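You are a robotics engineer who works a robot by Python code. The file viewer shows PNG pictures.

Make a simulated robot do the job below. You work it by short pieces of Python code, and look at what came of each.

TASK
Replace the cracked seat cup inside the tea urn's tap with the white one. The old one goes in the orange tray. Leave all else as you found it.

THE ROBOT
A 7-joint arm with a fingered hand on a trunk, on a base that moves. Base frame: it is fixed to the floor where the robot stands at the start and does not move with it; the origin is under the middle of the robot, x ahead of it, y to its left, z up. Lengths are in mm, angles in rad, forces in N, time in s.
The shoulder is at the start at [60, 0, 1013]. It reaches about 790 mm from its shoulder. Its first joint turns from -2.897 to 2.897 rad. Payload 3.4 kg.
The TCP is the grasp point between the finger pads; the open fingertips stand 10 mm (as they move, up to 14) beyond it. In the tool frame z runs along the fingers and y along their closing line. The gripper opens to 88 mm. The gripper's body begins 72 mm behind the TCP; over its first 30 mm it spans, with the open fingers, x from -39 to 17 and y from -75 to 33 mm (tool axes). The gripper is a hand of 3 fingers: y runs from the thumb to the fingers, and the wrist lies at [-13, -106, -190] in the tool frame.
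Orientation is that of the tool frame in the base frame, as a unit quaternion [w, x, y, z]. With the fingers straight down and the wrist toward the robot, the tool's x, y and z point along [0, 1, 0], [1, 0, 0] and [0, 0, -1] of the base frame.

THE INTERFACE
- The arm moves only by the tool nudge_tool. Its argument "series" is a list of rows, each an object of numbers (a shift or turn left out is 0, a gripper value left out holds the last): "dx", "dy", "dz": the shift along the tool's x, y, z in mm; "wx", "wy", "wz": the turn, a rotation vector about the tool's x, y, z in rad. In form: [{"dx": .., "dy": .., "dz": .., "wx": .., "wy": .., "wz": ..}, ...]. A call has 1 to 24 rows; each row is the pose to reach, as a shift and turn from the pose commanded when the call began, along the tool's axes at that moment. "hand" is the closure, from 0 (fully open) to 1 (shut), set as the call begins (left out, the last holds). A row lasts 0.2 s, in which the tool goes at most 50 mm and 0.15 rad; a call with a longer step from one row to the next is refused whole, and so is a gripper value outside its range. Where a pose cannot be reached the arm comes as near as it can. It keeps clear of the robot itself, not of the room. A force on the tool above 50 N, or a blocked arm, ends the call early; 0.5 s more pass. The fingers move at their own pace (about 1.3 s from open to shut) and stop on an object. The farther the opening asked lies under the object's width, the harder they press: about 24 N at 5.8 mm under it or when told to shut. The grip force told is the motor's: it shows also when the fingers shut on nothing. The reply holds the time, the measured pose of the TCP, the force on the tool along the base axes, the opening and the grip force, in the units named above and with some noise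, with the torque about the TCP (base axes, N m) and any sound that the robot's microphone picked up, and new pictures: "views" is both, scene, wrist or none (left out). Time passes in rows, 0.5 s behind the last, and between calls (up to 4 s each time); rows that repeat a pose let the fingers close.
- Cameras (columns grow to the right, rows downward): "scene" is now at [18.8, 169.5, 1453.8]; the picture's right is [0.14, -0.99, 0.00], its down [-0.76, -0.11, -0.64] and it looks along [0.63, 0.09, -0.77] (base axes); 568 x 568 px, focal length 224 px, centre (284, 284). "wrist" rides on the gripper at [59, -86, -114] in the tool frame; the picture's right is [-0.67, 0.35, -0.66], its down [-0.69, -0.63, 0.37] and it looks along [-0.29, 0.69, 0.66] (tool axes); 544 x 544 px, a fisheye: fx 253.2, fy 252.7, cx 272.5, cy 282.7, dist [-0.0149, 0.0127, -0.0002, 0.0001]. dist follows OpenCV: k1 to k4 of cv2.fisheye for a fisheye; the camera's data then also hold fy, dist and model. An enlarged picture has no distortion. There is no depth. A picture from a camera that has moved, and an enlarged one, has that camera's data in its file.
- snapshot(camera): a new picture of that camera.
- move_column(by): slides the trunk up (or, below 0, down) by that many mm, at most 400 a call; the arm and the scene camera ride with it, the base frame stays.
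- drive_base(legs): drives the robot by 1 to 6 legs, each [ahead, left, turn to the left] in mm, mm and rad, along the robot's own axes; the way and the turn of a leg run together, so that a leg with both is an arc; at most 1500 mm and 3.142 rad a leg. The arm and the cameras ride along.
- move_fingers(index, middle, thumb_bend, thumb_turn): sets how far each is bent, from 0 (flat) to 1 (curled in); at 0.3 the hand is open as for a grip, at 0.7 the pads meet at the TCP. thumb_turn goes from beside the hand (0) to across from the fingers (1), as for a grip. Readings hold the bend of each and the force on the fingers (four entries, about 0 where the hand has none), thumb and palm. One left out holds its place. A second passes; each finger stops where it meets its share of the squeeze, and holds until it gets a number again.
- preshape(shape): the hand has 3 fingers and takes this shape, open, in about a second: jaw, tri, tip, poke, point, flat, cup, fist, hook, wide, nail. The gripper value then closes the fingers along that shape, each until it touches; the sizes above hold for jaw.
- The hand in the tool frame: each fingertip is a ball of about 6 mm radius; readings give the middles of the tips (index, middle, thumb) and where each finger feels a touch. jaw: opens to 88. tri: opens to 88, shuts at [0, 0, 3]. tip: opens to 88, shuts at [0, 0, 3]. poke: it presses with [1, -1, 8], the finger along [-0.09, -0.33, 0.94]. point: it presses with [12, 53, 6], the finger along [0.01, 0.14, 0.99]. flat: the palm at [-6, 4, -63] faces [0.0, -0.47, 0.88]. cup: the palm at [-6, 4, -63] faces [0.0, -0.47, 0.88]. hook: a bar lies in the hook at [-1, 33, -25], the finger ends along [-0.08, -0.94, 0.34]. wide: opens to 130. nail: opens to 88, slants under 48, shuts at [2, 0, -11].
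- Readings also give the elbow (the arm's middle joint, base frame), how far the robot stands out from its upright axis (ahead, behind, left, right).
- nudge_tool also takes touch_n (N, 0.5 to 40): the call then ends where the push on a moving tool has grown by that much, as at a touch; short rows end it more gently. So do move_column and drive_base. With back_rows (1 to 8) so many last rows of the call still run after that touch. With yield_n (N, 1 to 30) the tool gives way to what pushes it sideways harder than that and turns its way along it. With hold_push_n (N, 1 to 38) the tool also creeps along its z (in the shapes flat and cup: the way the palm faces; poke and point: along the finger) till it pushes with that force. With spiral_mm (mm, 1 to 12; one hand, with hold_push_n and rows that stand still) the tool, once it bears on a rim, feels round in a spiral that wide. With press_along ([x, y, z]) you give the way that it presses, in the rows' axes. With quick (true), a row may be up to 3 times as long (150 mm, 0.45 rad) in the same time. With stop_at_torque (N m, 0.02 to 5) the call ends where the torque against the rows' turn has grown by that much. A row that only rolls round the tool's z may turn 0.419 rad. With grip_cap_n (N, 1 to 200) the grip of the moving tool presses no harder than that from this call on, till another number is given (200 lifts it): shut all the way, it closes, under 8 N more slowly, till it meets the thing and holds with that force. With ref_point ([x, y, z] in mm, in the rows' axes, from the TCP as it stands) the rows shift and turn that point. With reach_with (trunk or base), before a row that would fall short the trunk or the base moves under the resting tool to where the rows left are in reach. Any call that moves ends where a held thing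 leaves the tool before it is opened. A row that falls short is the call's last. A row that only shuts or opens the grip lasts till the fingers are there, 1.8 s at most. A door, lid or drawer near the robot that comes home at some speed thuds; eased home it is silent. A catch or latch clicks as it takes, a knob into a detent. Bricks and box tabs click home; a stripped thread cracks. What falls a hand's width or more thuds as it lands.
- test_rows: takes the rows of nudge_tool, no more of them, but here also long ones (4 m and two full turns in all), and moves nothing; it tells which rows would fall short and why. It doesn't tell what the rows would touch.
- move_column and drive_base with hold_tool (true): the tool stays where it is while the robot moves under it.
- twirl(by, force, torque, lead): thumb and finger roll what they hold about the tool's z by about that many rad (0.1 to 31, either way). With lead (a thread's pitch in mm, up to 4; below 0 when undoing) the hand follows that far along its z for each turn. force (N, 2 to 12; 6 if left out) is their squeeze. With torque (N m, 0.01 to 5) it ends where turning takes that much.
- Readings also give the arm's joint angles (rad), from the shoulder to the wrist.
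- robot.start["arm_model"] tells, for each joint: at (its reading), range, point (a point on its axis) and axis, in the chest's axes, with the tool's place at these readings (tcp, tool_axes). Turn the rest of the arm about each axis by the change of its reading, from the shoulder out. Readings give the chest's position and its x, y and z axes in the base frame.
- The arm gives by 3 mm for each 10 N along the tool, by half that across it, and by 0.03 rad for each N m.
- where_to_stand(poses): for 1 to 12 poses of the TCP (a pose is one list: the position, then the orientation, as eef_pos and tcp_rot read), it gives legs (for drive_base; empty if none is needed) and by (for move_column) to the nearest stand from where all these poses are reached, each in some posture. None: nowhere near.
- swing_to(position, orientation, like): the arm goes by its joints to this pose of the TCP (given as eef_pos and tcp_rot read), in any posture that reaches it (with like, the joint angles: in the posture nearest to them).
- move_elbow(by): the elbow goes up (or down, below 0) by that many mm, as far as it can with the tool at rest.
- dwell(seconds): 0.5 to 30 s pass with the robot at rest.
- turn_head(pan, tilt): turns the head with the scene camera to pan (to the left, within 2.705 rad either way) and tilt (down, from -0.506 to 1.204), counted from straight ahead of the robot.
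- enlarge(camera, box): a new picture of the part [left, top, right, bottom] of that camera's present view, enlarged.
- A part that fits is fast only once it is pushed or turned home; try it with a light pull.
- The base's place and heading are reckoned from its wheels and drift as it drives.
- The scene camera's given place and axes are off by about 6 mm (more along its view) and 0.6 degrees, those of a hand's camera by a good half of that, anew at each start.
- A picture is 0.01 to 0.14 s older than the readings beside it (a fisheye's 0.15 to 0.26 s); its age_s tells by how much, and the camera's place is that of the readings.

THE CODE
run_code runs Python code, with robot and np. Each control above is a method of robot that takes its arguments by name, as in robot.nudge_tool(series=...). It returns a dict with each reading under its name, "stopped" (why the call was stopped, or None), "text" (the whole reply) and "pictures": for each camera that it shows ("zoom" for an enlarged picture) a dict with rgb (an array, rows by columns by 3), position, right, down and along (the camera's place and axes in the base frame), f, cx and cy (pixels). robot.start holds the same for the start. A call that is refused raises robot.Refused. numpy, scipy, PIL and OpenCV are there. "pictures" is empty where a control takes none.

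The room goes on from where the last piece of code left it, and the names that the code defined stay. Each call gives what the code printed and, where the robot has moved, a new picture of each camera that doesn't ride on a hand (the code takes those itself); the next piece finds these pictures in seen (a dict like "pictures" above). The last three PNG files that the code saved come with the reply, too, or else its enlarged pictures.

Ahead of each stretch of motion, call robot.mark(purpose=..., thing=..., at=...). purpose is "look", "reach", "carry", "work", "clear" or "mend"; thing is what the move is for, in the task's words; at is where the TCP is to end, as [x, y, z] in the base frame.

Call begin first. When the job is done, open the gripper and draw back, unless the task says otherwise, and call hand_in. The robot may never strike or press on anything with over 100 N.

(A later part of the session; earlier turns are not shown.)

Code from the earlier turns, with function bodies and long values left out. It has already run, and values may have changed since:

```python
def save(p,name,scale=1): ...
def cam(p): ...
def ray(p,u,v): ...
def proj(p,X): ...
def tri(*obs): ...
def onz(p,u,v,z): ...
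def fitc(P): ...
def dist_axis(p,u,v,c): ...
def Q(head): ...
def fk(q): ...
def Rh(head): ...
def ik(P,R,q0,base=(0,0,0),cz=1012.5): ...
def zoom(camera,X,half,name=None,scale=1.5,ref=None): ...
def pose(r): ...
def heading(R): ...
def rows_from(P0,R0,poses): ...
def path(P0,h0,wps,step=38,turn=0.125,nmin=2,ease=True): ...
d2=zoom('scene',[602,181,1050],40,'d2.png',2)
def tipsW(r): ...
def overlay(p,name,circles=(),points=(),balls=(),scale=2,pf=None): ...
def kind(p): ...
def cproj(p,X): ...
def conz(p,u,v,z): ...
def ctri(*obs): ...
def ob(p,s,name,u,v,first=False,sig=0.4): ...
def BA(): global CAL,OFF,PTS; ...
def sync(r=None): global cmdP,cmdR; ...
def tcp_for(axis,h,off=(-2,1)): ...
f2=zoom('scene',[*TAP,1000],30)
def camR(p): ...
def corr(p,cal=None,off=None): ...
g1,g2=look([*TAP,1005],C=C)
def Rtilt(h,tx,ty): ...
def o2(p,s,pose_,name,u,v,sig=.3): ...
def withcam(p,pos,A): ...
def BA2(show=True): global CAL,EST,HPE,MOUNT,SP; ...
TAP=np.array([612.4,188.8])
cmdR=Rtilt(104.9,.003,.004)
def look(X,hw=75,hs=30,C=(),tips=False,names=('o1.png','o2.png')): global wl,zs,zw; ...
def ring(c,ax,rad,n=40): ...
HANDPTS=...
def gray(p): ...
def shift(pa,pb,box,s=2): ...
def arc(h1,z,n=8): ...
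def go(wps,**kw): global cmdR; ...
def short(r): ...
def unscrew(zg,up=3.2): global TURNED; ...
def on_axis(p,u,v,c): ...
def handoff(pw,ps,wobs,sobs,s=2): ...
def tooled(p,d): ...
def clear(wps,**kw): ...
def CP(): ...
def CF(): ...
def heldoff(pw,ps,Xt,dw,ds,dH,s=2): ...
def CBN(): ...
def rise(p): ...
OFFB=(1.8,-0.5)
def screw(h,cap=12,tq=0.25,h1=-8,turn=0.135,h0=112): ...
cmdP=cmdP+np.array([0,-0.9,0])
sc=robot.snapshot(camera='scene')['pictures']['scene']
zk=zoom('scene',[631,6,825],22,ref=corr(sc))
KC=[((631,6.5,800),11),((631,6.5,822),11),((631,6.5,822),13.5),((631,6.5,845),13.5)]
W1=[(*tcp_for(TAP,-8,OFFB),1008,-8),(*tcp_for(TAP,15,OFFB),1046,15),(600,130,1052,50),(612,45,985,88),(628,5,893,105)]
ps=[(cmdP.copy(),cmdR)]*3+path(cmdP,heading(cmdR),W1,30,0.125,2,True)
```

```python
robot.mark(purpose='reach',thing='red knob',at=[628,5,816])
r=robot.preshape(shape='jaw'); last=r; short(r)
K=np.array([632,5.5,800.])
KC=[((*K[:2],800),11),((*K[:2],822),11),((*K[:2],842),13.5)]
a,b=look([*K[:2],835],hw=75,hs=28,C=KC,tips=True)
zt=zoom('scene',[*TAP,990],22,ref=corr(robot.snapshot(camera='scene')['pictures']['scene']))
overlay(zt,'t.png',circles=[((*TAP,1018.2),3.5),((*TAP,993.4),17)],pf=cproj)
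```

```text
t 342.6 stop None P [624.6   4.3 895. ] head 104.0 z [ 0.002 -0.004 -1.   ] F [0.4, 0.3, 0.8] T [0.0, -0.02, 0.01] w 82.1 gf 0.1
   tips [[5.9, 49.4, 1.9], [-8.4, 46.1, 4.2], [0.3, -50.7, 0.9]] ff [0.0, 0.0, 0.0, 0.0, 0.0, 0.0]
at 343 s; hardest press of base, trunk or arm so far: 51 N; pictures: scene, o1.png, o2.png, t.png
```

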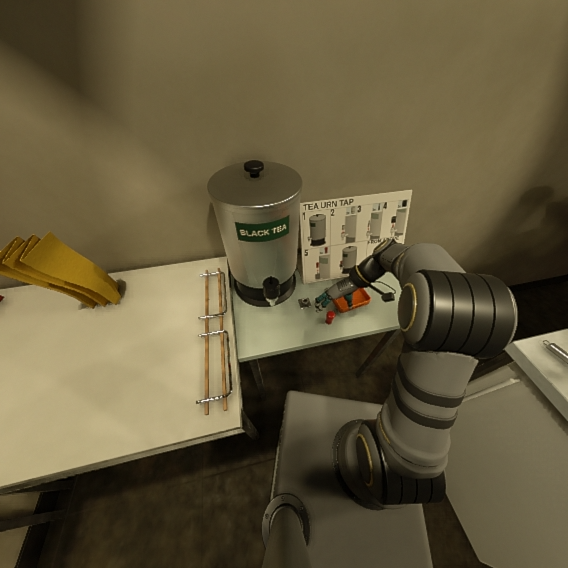

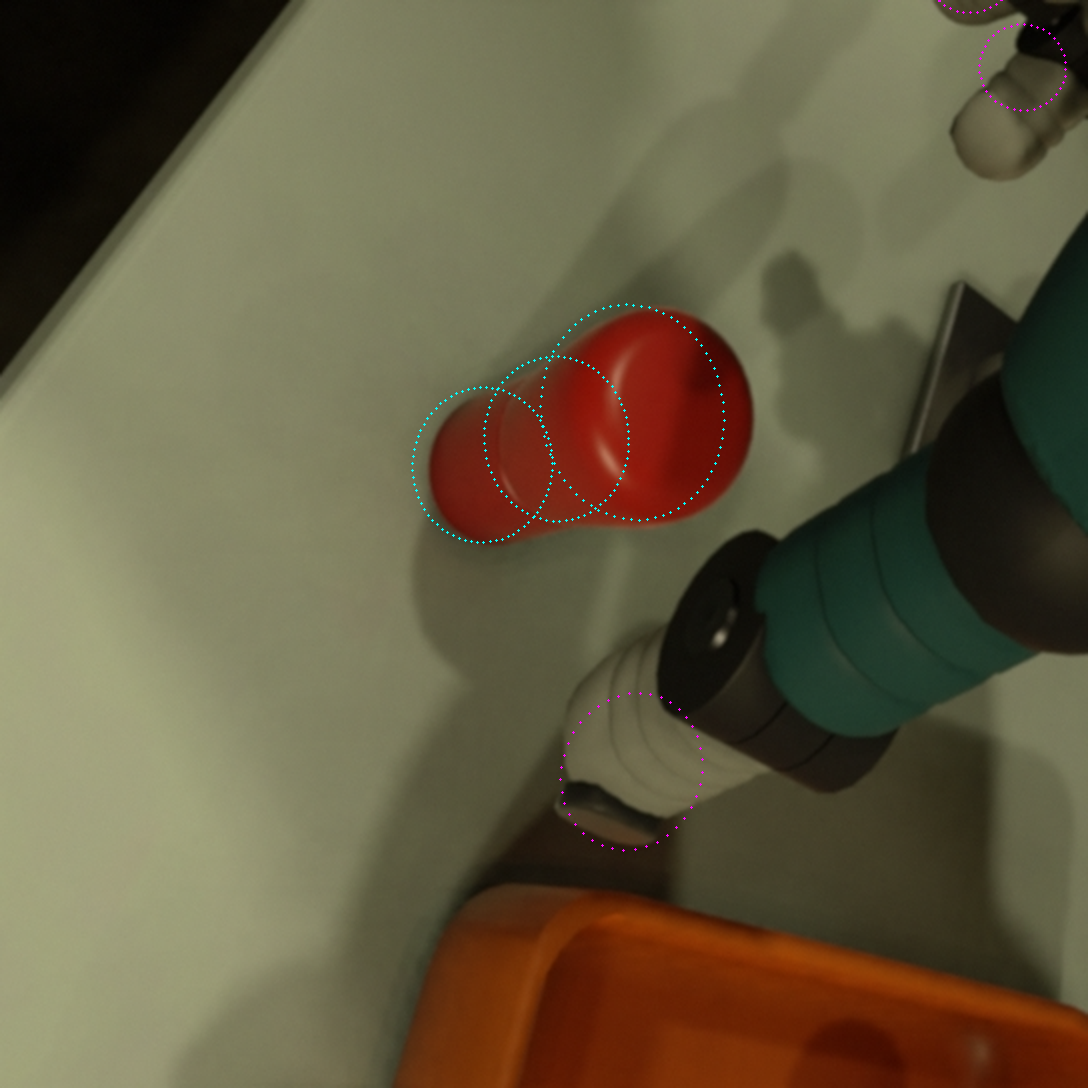

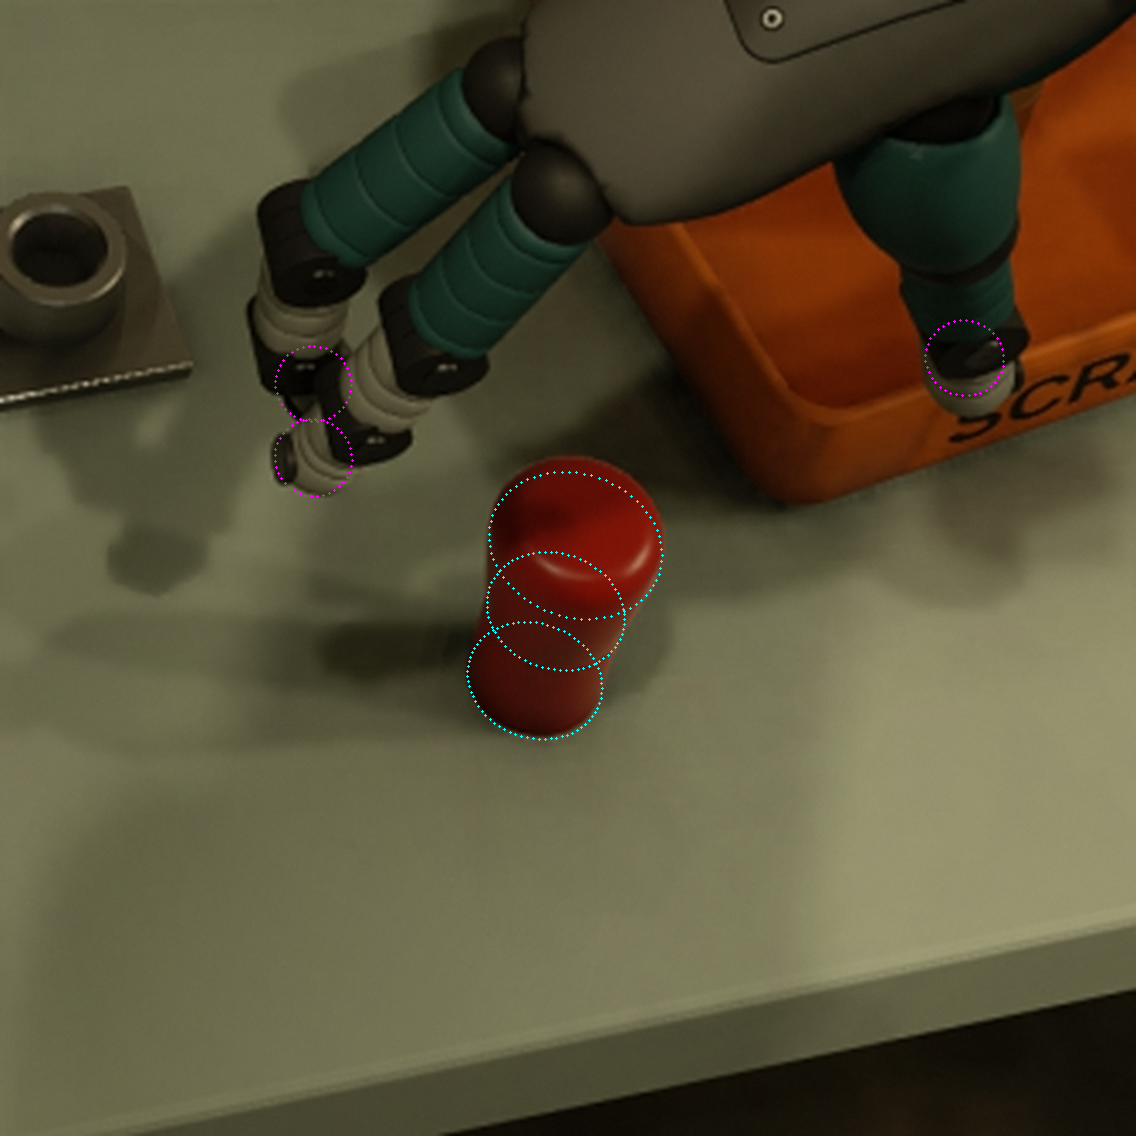

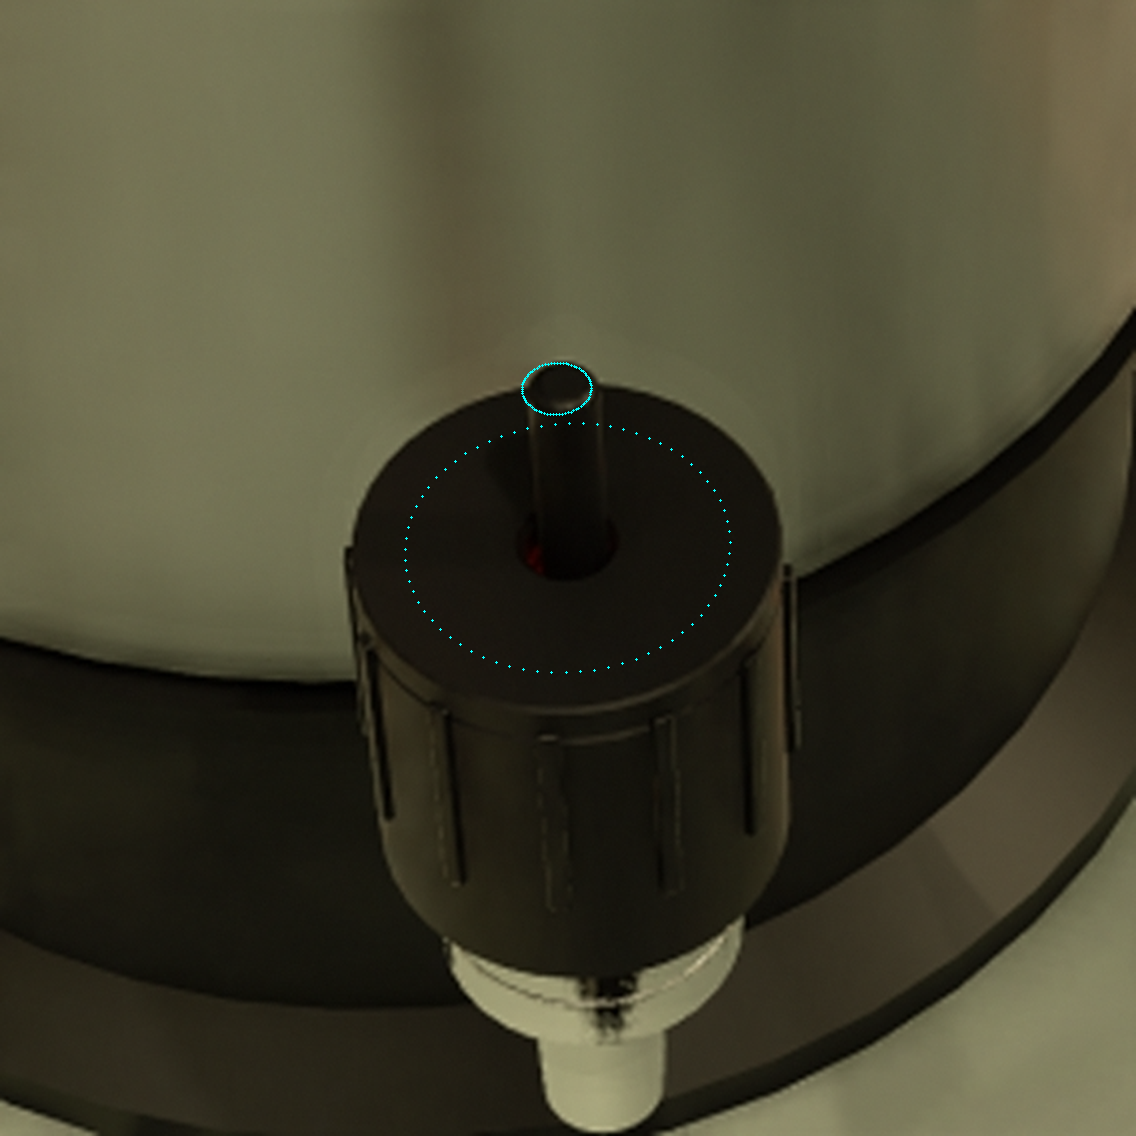

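```python
a,b=look([*K[:2],835],hw=75,hs=28,C=KC,tips=True)
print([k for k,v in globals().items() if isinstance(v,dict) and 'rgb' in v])
```

```text
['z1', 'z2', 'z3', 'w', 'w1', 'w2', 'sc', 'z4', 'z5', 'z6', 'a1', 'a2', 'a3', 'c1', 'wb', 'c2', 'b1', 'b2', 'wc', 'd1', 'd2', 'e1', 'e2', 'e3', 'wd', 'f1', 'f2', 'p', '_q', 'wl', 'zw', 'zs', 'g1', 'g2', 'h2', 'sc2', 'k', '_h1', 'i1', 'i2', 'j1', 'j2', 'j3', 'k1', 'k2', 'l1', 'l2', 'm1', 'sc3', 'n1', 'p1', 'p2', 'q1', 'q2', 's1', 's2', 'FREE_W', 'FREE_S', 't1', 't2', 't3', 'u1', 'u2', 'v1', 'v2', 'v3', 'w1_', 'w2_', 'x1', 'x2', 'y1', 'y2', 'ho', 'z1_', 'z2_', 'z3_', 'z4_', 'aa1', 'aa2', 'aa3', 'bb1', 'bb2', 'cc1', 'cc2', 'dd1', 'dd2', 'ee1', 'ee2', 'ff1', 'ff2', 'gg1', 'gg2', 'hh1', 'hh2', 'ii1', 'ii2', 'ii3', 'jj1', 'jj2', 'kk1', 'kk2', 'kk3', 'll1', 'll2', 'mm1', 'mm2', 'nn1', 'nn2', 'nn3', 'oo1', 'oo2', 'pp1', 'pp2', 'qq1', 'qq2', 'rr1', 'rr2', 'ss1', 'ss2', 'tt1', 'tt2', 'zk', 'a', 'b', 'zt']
at 343 s; hardest press of base, trunk or arm so far: 51 N; pictures: o1.png, o2.png
```

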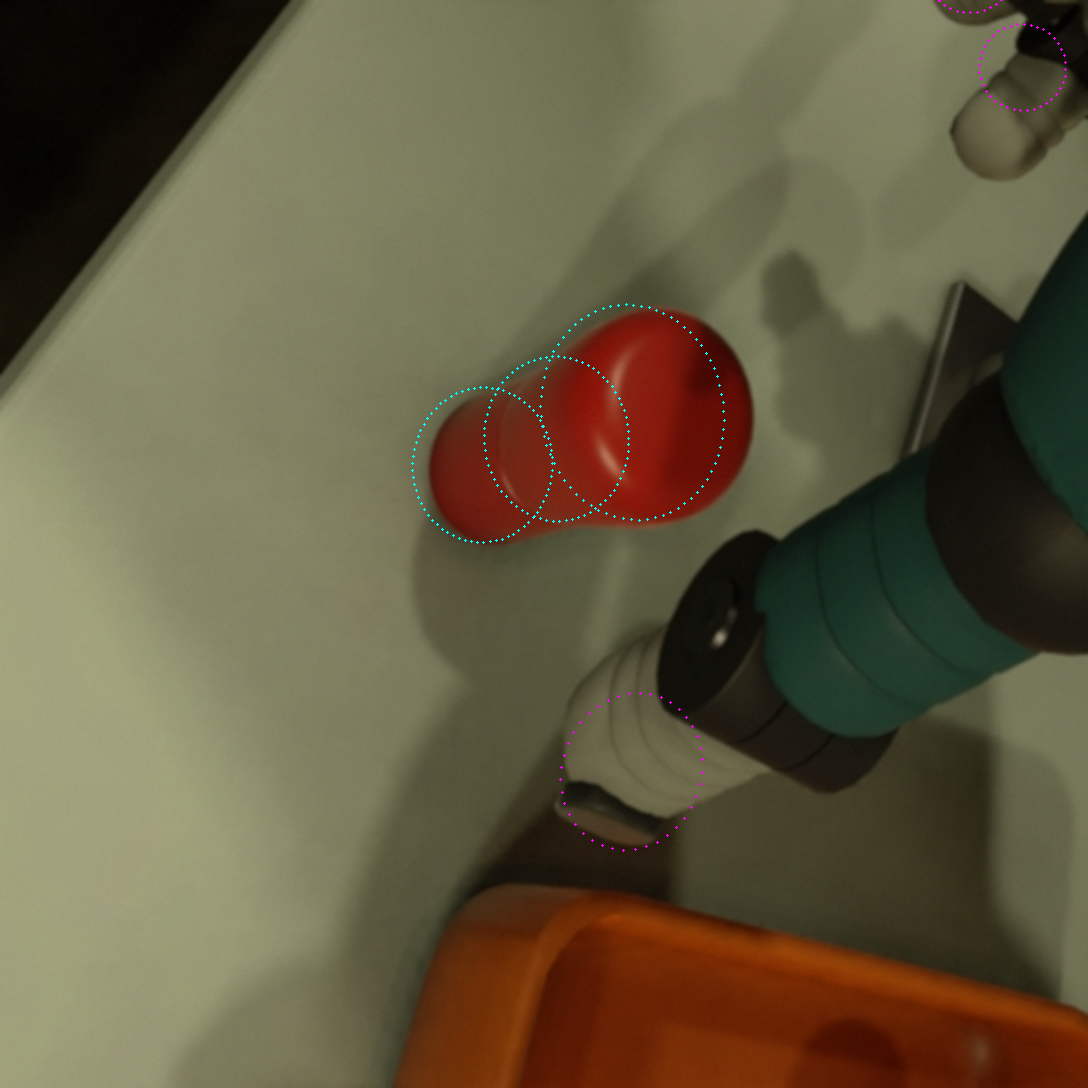

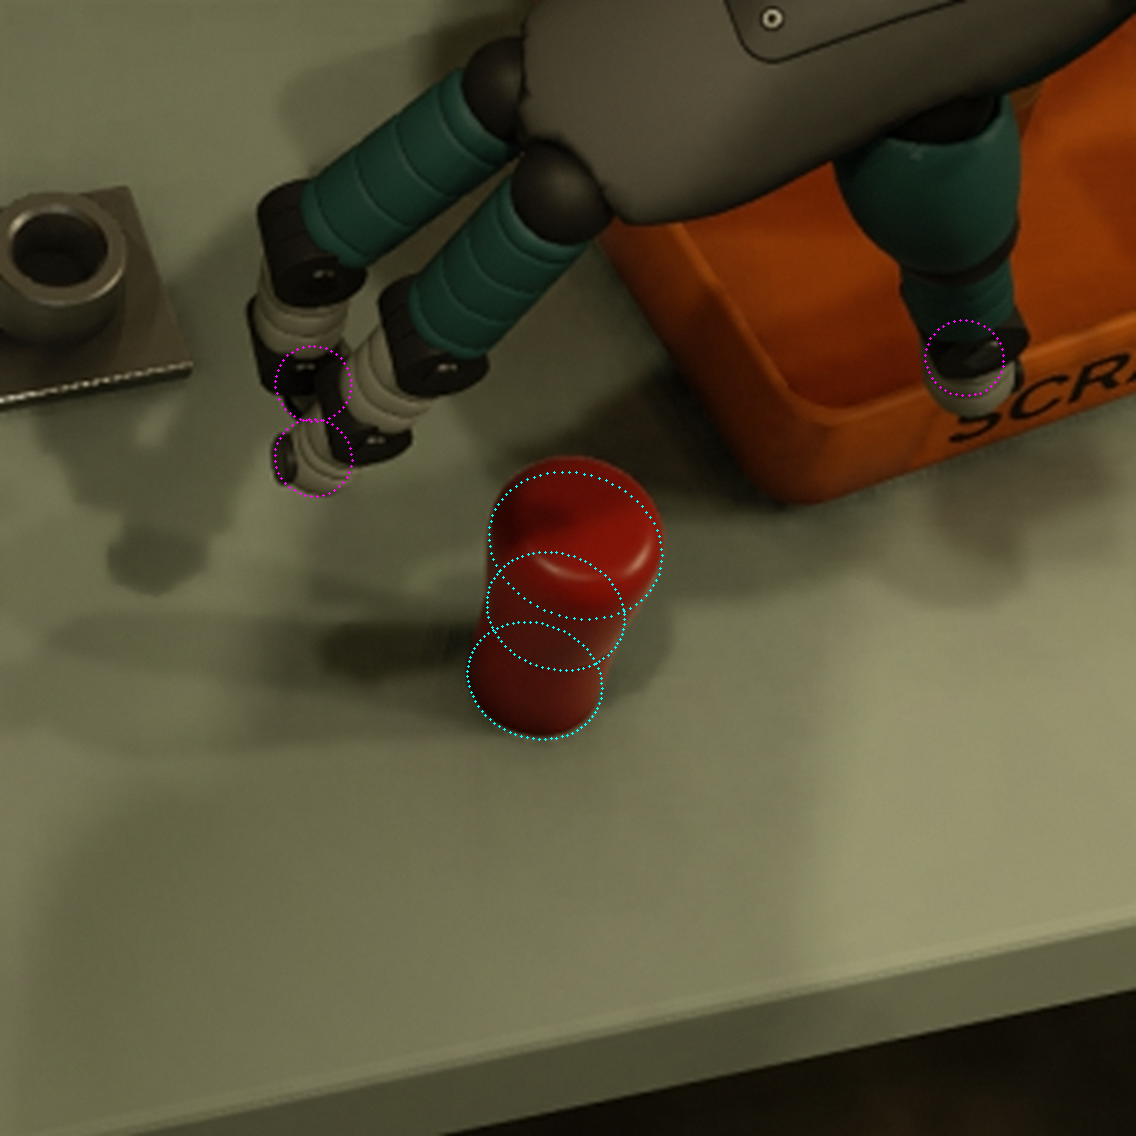

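```python
d=handoff(a,b,[((632,5.5,800),17,3),((632,5.5,822),17,3)],[((0.3,-50.7,0.9),4,19)])
save(f2,'f2.png',1.5); save(d2,'d2.png',1.5); save(g1,'g1.png',1.5)
for n in ['a1','d2','f1','f2','g1','g2','h2','i1','i2']:
    v=globals()[n]; print(n,np.round(v['position'],1),round(v['f']),v['rgb'].shape,'tool' in v)
```

```text
true-cmd [-1.71 -0.86 -1.91] res [ 0.02  0.03  0.22  0.05 -0.09 -0.27]
a1 [ 234.8   93.4 1453.8] 2272 (568, 568, 3) False
d2 [ 234.5   94.3 1453.7] 1591 (568, 568, 3) False
f1 [ 574.7   92.4 1127.5] 797 (544, 544, 3) False
f2 [ 234.6   94.3 1453.7] 2121 (568, 568, 3) False
g1 [ 575.7   89.5 1125.5] 807 (544, 544, 3) True
g2 [ 234.5   94.5 1453.6] 2121 (568, 568, 3) False
h2 [ 234.6   94.3 1453.7] 1818 (568, 568, 3) False
i1 [590.6 -90.8 927.5] 808 (544, 544, 3) True
i2 [ 234.6   93.8 1453.7] 2545 (568, 568, 3) False
at 343 s; hardest press of base, trunk or arm so far: 51 N; pictures: f2.png, d2.png, g1.png
```

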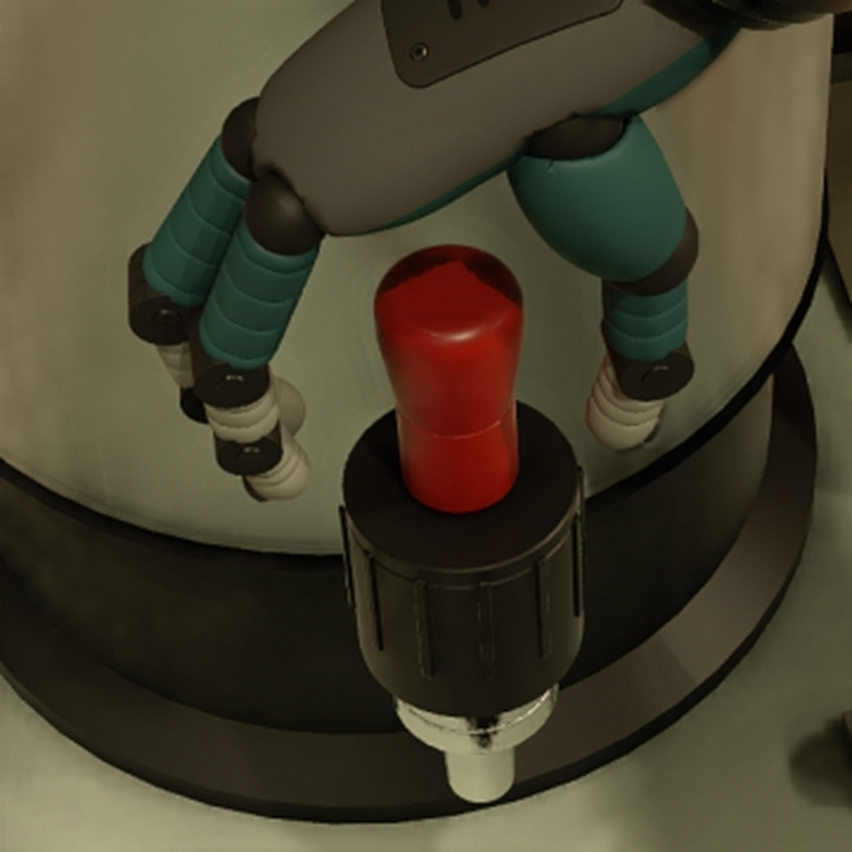

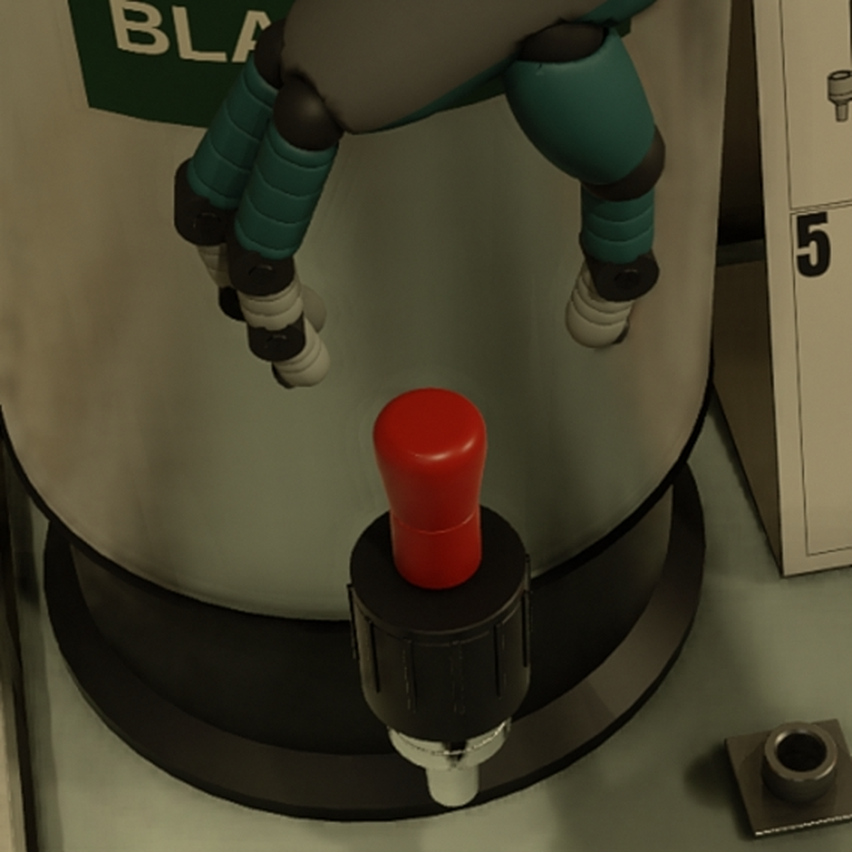

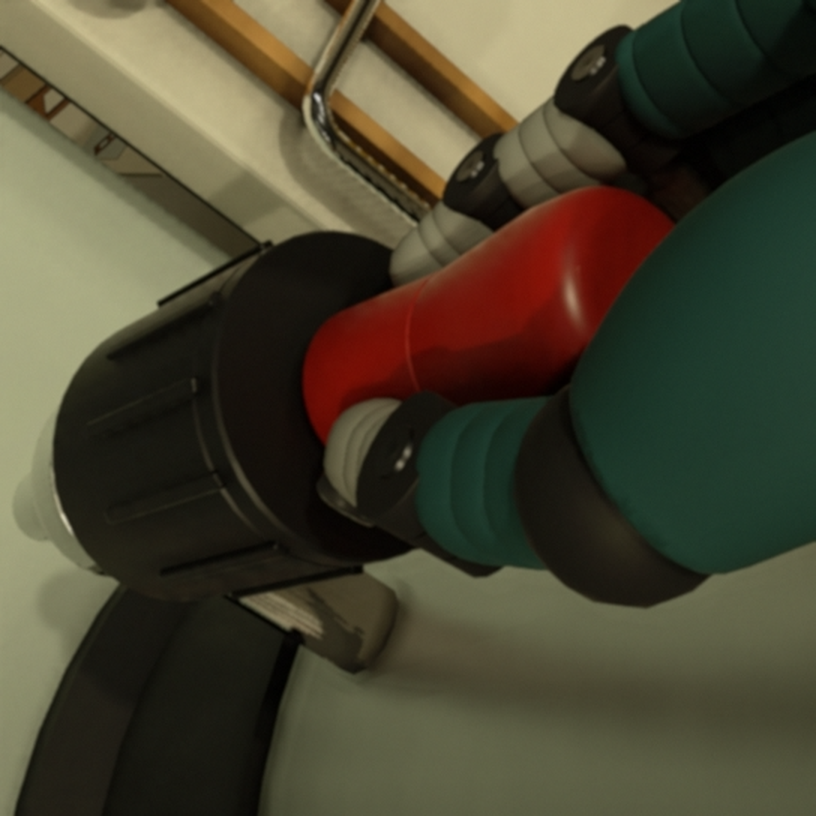

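```python
cmdP=cmdP+np.array([-2.3,-0.7,-1.0])
gx=tcp_for(K,105,(-2.3,-0.8)); print(gx)
robot.mark(purpose='reach',thing='red knob',at=[float(gx[0]),float(gx[1]),817])
r=go([(*gx,865,105),(*gx,817,105)],step=16,hand=0.45,hold=1)
a,b=look([*K[:2],820],hw=85,hs=22,C=KC,tips=True)
```

```text
[629.57131536   5.67745686]
t 345.1 stop None P [630.1   4.3 819.2] head 104.0 z [ 0.002 -0.004 -1.   ] F [-0.1, -1.2, 0.2] T [0.0, -0.02, -0.02] w 48.3 gf 0.1
   tips [[5.4, 29.8, 4.2], [-8.9, 30.7, 3.7], [-0.2, -30.7, 2.8]] ff [0.0, 0.0, 0.0, 0.0, 0.1, 0.1]
   cmd [629.6   5.7 817. ]
at 345 s; hardest press of base, trunk or arm so far: 51 N; pictures: scene, o1.png, o2.png
```

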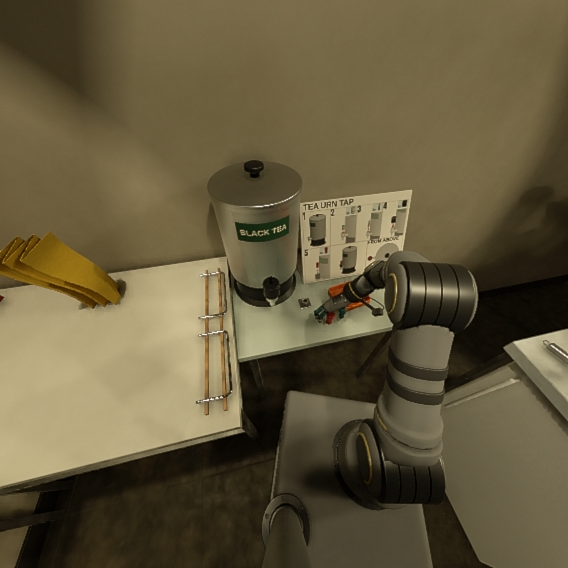

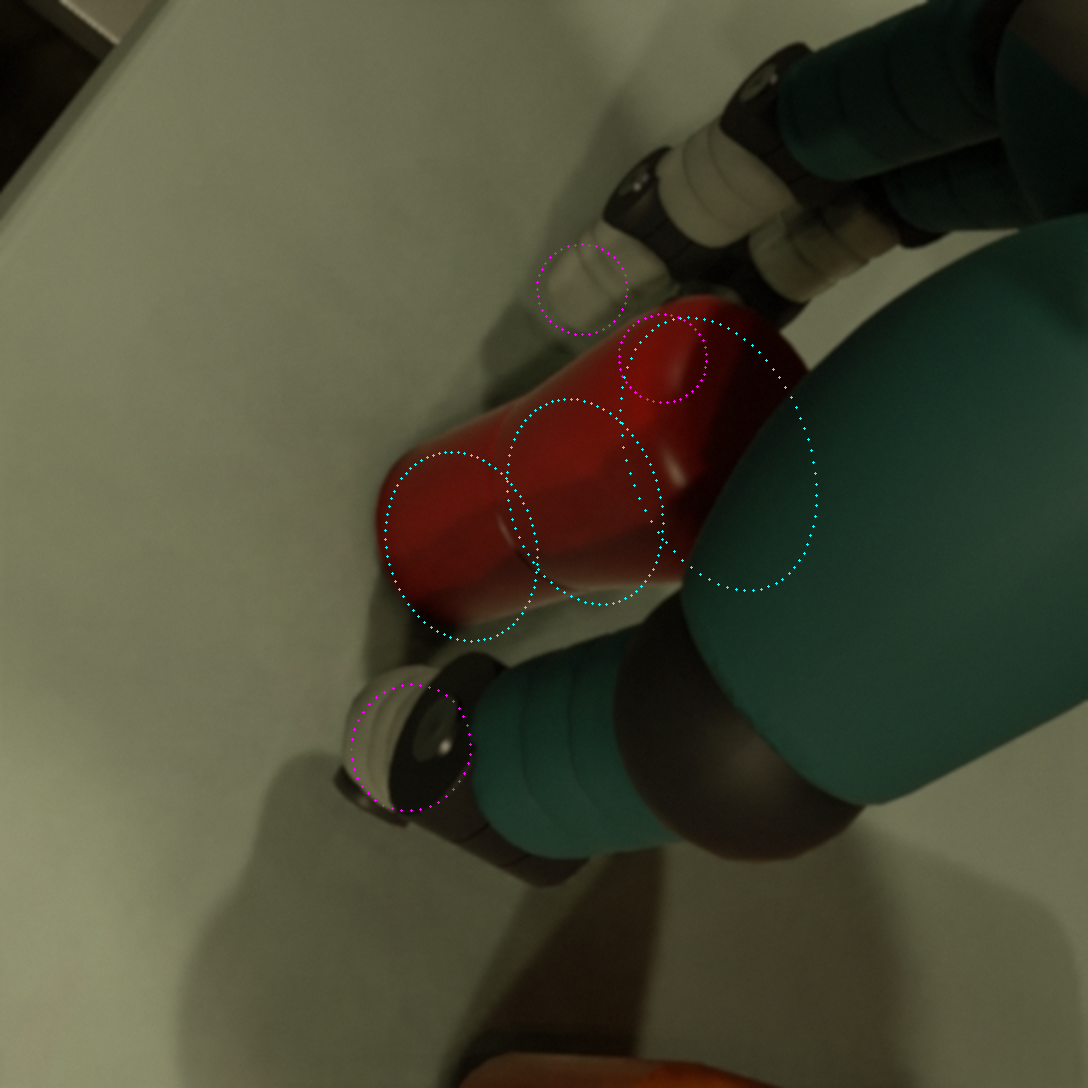

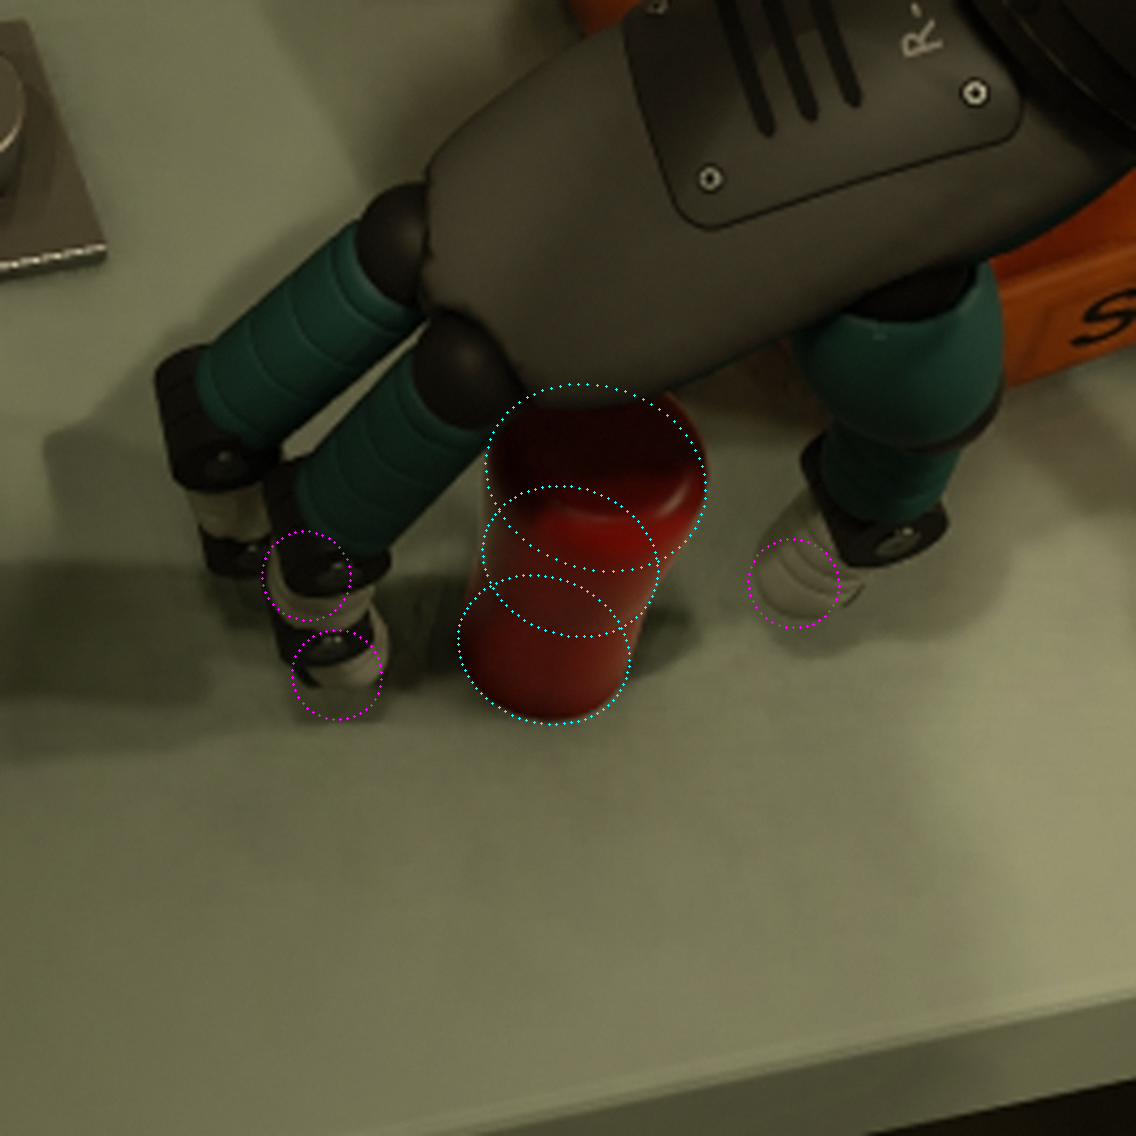

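```python
d=handoff(a,b,[((632,5.5,800),-6,-16),((632,5.5,822),-5,-16)],[((-0.2,-30.7,2.8),6,-12),((-8.9,30.7,3.7),8,-24)])
Pt=cmdP+d; print('knob in tool',np.round(cmdR.T@(K-Pt),2))
```

```text
true-cmd [ 1.99 -0.82  0.52] res [-0.28 -0.1  -0.52 -0.24  0.15 -0.35 -0.05  1.22]
knob in tool [-0.59  0.51 17.52]
at 345 s; hardest press of base, trunk or arm so far: 51 N; pictures: none, as the robot has not moved
```

```python
cmdP=cmdP+d
robot.mark(purpose='reach',thing='red knob',at=[630.5,5,817.5])
gx=tcp_for(K,105,(-1.6,0.3))
r=go([(*gx,817.5,105)],nmin=2,ease=False,hold=5,hand=1.0,grip_cap_n=20)
a,b=look([*K[:2],820],hw=85,hs=22,C=KC,tips=True)
```

```text
t 348.1 stop None P [629.6   4.6 818.3] head 104.0 z [ 0.002 -0.004 -1.   ] F [-0.3, -0.3, 0.5] T [-0.02, 0.01, -0.01] w 11.2 gf 20.1
   tips [[6.8, 9.1, 2.9], [-10.1, 13.2, 3.0], [-0.4, -13.9, 1.7]] ff [10.7, 8.6, 0.1, 0.1, 17.3, 0.0]
    ['mean force: [0.02, 0.17, 0.13]', 'touch: [[5.1, 7.0, 3.0], [-8.6, 9.7, 3.0], [-1.5, -10.4, 2.7]]']
   cmd [630.5   4.8 817.5]
at 348 s; hardest press of base, trunk or arm so far: 51 N; pictures: scene, o1.png, o2.png
```

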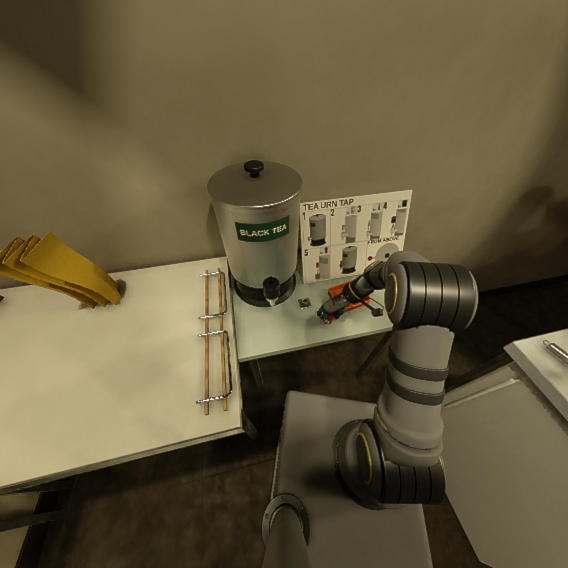

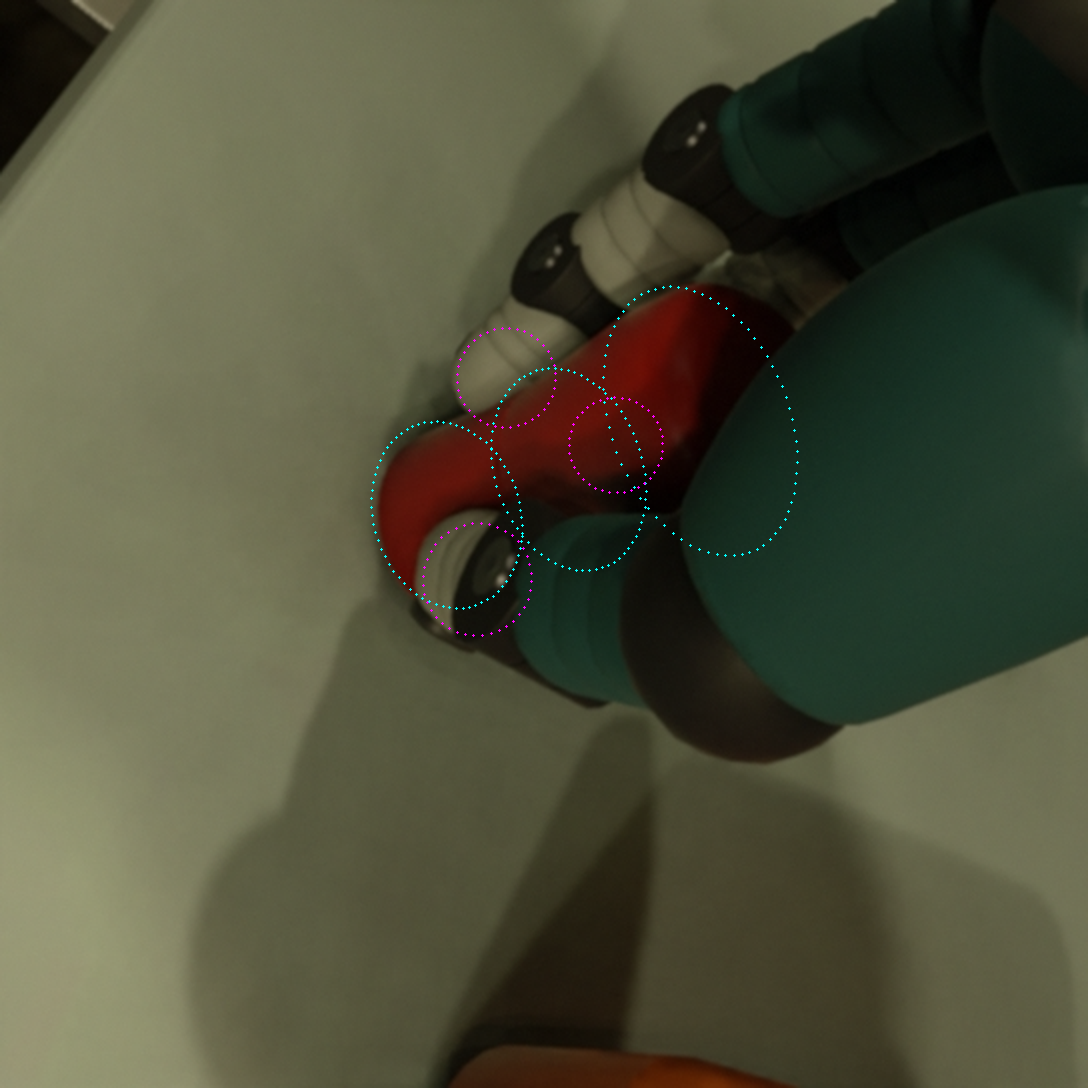

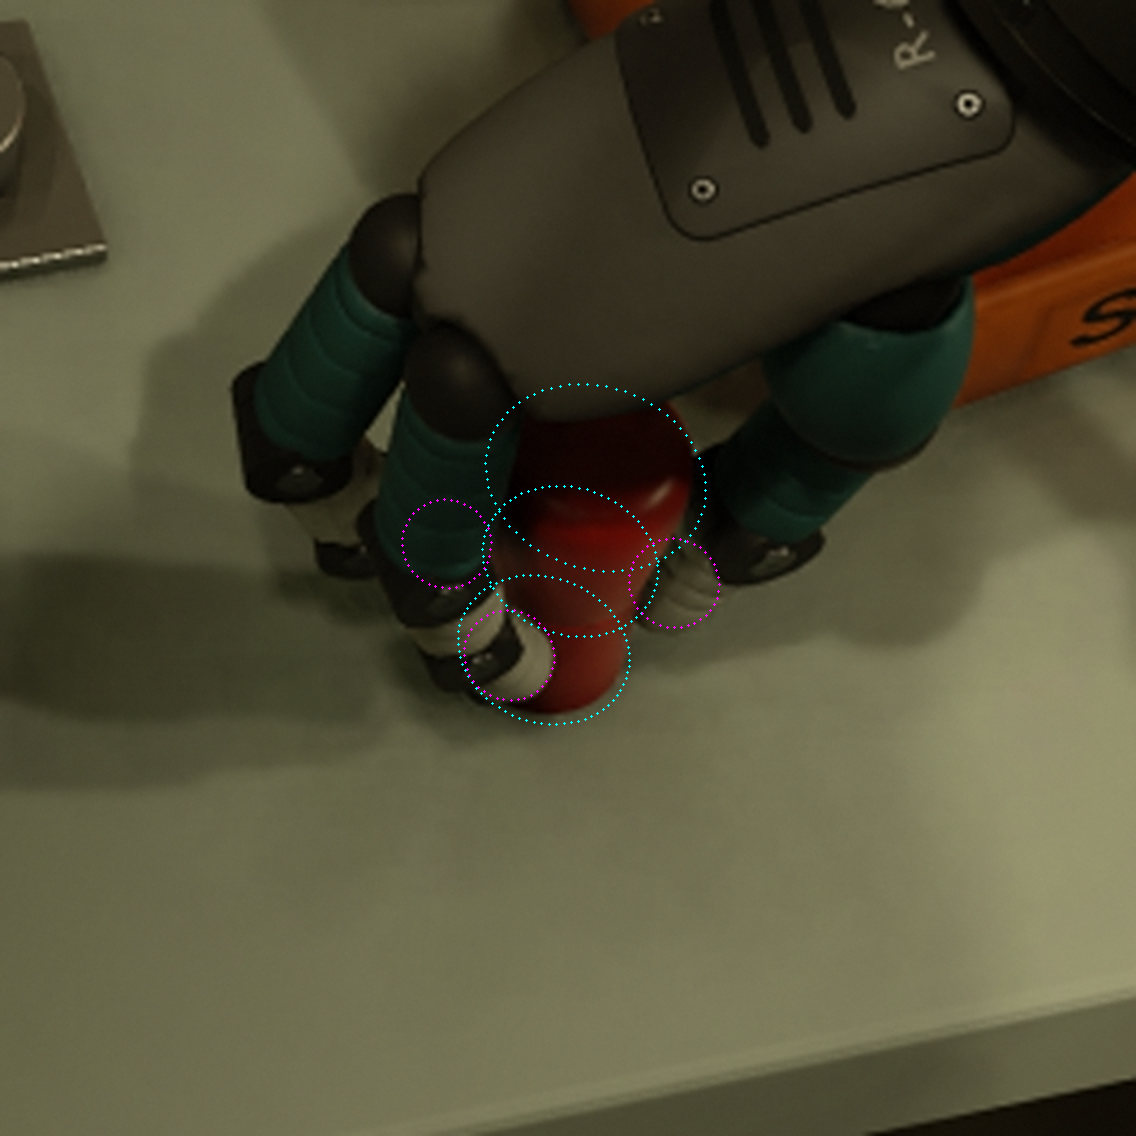

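```python
ST=np.array([612.6,188.3])
gx=tcp_for(ST,105,(-1.5,0.5)); print(gx)
W=[(629,12,865,105),(615,95,1010,105),(610.5,165,1058,105),(*gx,1043,105)]
clear(W,step=32)
ps=path(cmdP,105,W,32)
print([tuple(np.round(p,0)) for p,_ in ps])
robot.mark(purpose='carry',thing='red knob',at=[float(gx[0]),float(gx[1]),1043])
r=go(W,step=32,hold=2)
def knobC(Xt=(-1.5,0.5,17.5)):
    B=cmdP+cmdR@np.array(Xt)
    return [(B,11),(B+[0,0,22],11),(B+[0,0,42],13.5)]
SC=[((*ST,1018.2),3.5),((*TAP,993.4),22.3)]
a,b=look([*ST,1025],hw=85,hs=24,C=knobC()+SC,tips=True)
```

```text
[611.28052078 187.42880852]
rows 12 urn clearance {'flange': 22.7, 'body': 16.2, 'knuckle': 41.7}
[(np.float64(630.0), np.float64(6.0), np.float64(832.0)), (np.float64(629.0), np.float64(10.0), np.float64(857.0)), (np.float64(628.0), np.float64(18.0), np.float64(887.0)), (np.float64(625.0), np.float64(30.0), np.float64(916.0)), (np.float64(622.0), np.float64(45.0), np.float64(944.0)), (np.float64(619.0), np.float64(62.0), np.float64(970.0)), (np.float64(617.0), np.float64(82.0), np.float64(995.0)), (np.float64(614.0), np.float64(103.0), np.float64(1018.0)), (np.float64(612.0), np.float64(126.0), np.float64(1040.0)), (np.float64(611.0), np.float64(153.0), np.float64(1056.0)), (np.float64(611.0), np.float64(177.0), np.float64(1053.0)), (np.float64(611.0), np.float64(187.0), np.float64(1043.0))]
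t 350.4 stop stopped in row 10: the held thing left the tool; the commanded pose is now the measured one P [ 615.2   96.8 1012.8] head 104.0 z [ 0.002 -0.002 -1.   ] F [-0.3, -0.5, -0.2] T [0.03, -0.01, 0.01] w 0.0 gf 12.7
   tips [[4.8, 3.7, 3.6], [-8.7, 4.3, 2.8], [-1.1, -5.2, 3.2]] ff [0.1, 0.0, 0.0, 0.0, 0.1, 0.1]
    ['heard: thud', 'stopped in row 10: the held thing left the tool; the commanded pose is now the measured one']
   cmd [ 614.8   97.4 1012.2]
at 351 s; hardest press of base, trunk or arm so far: 51 N; pictures: scene, o1.png, o2.png
```

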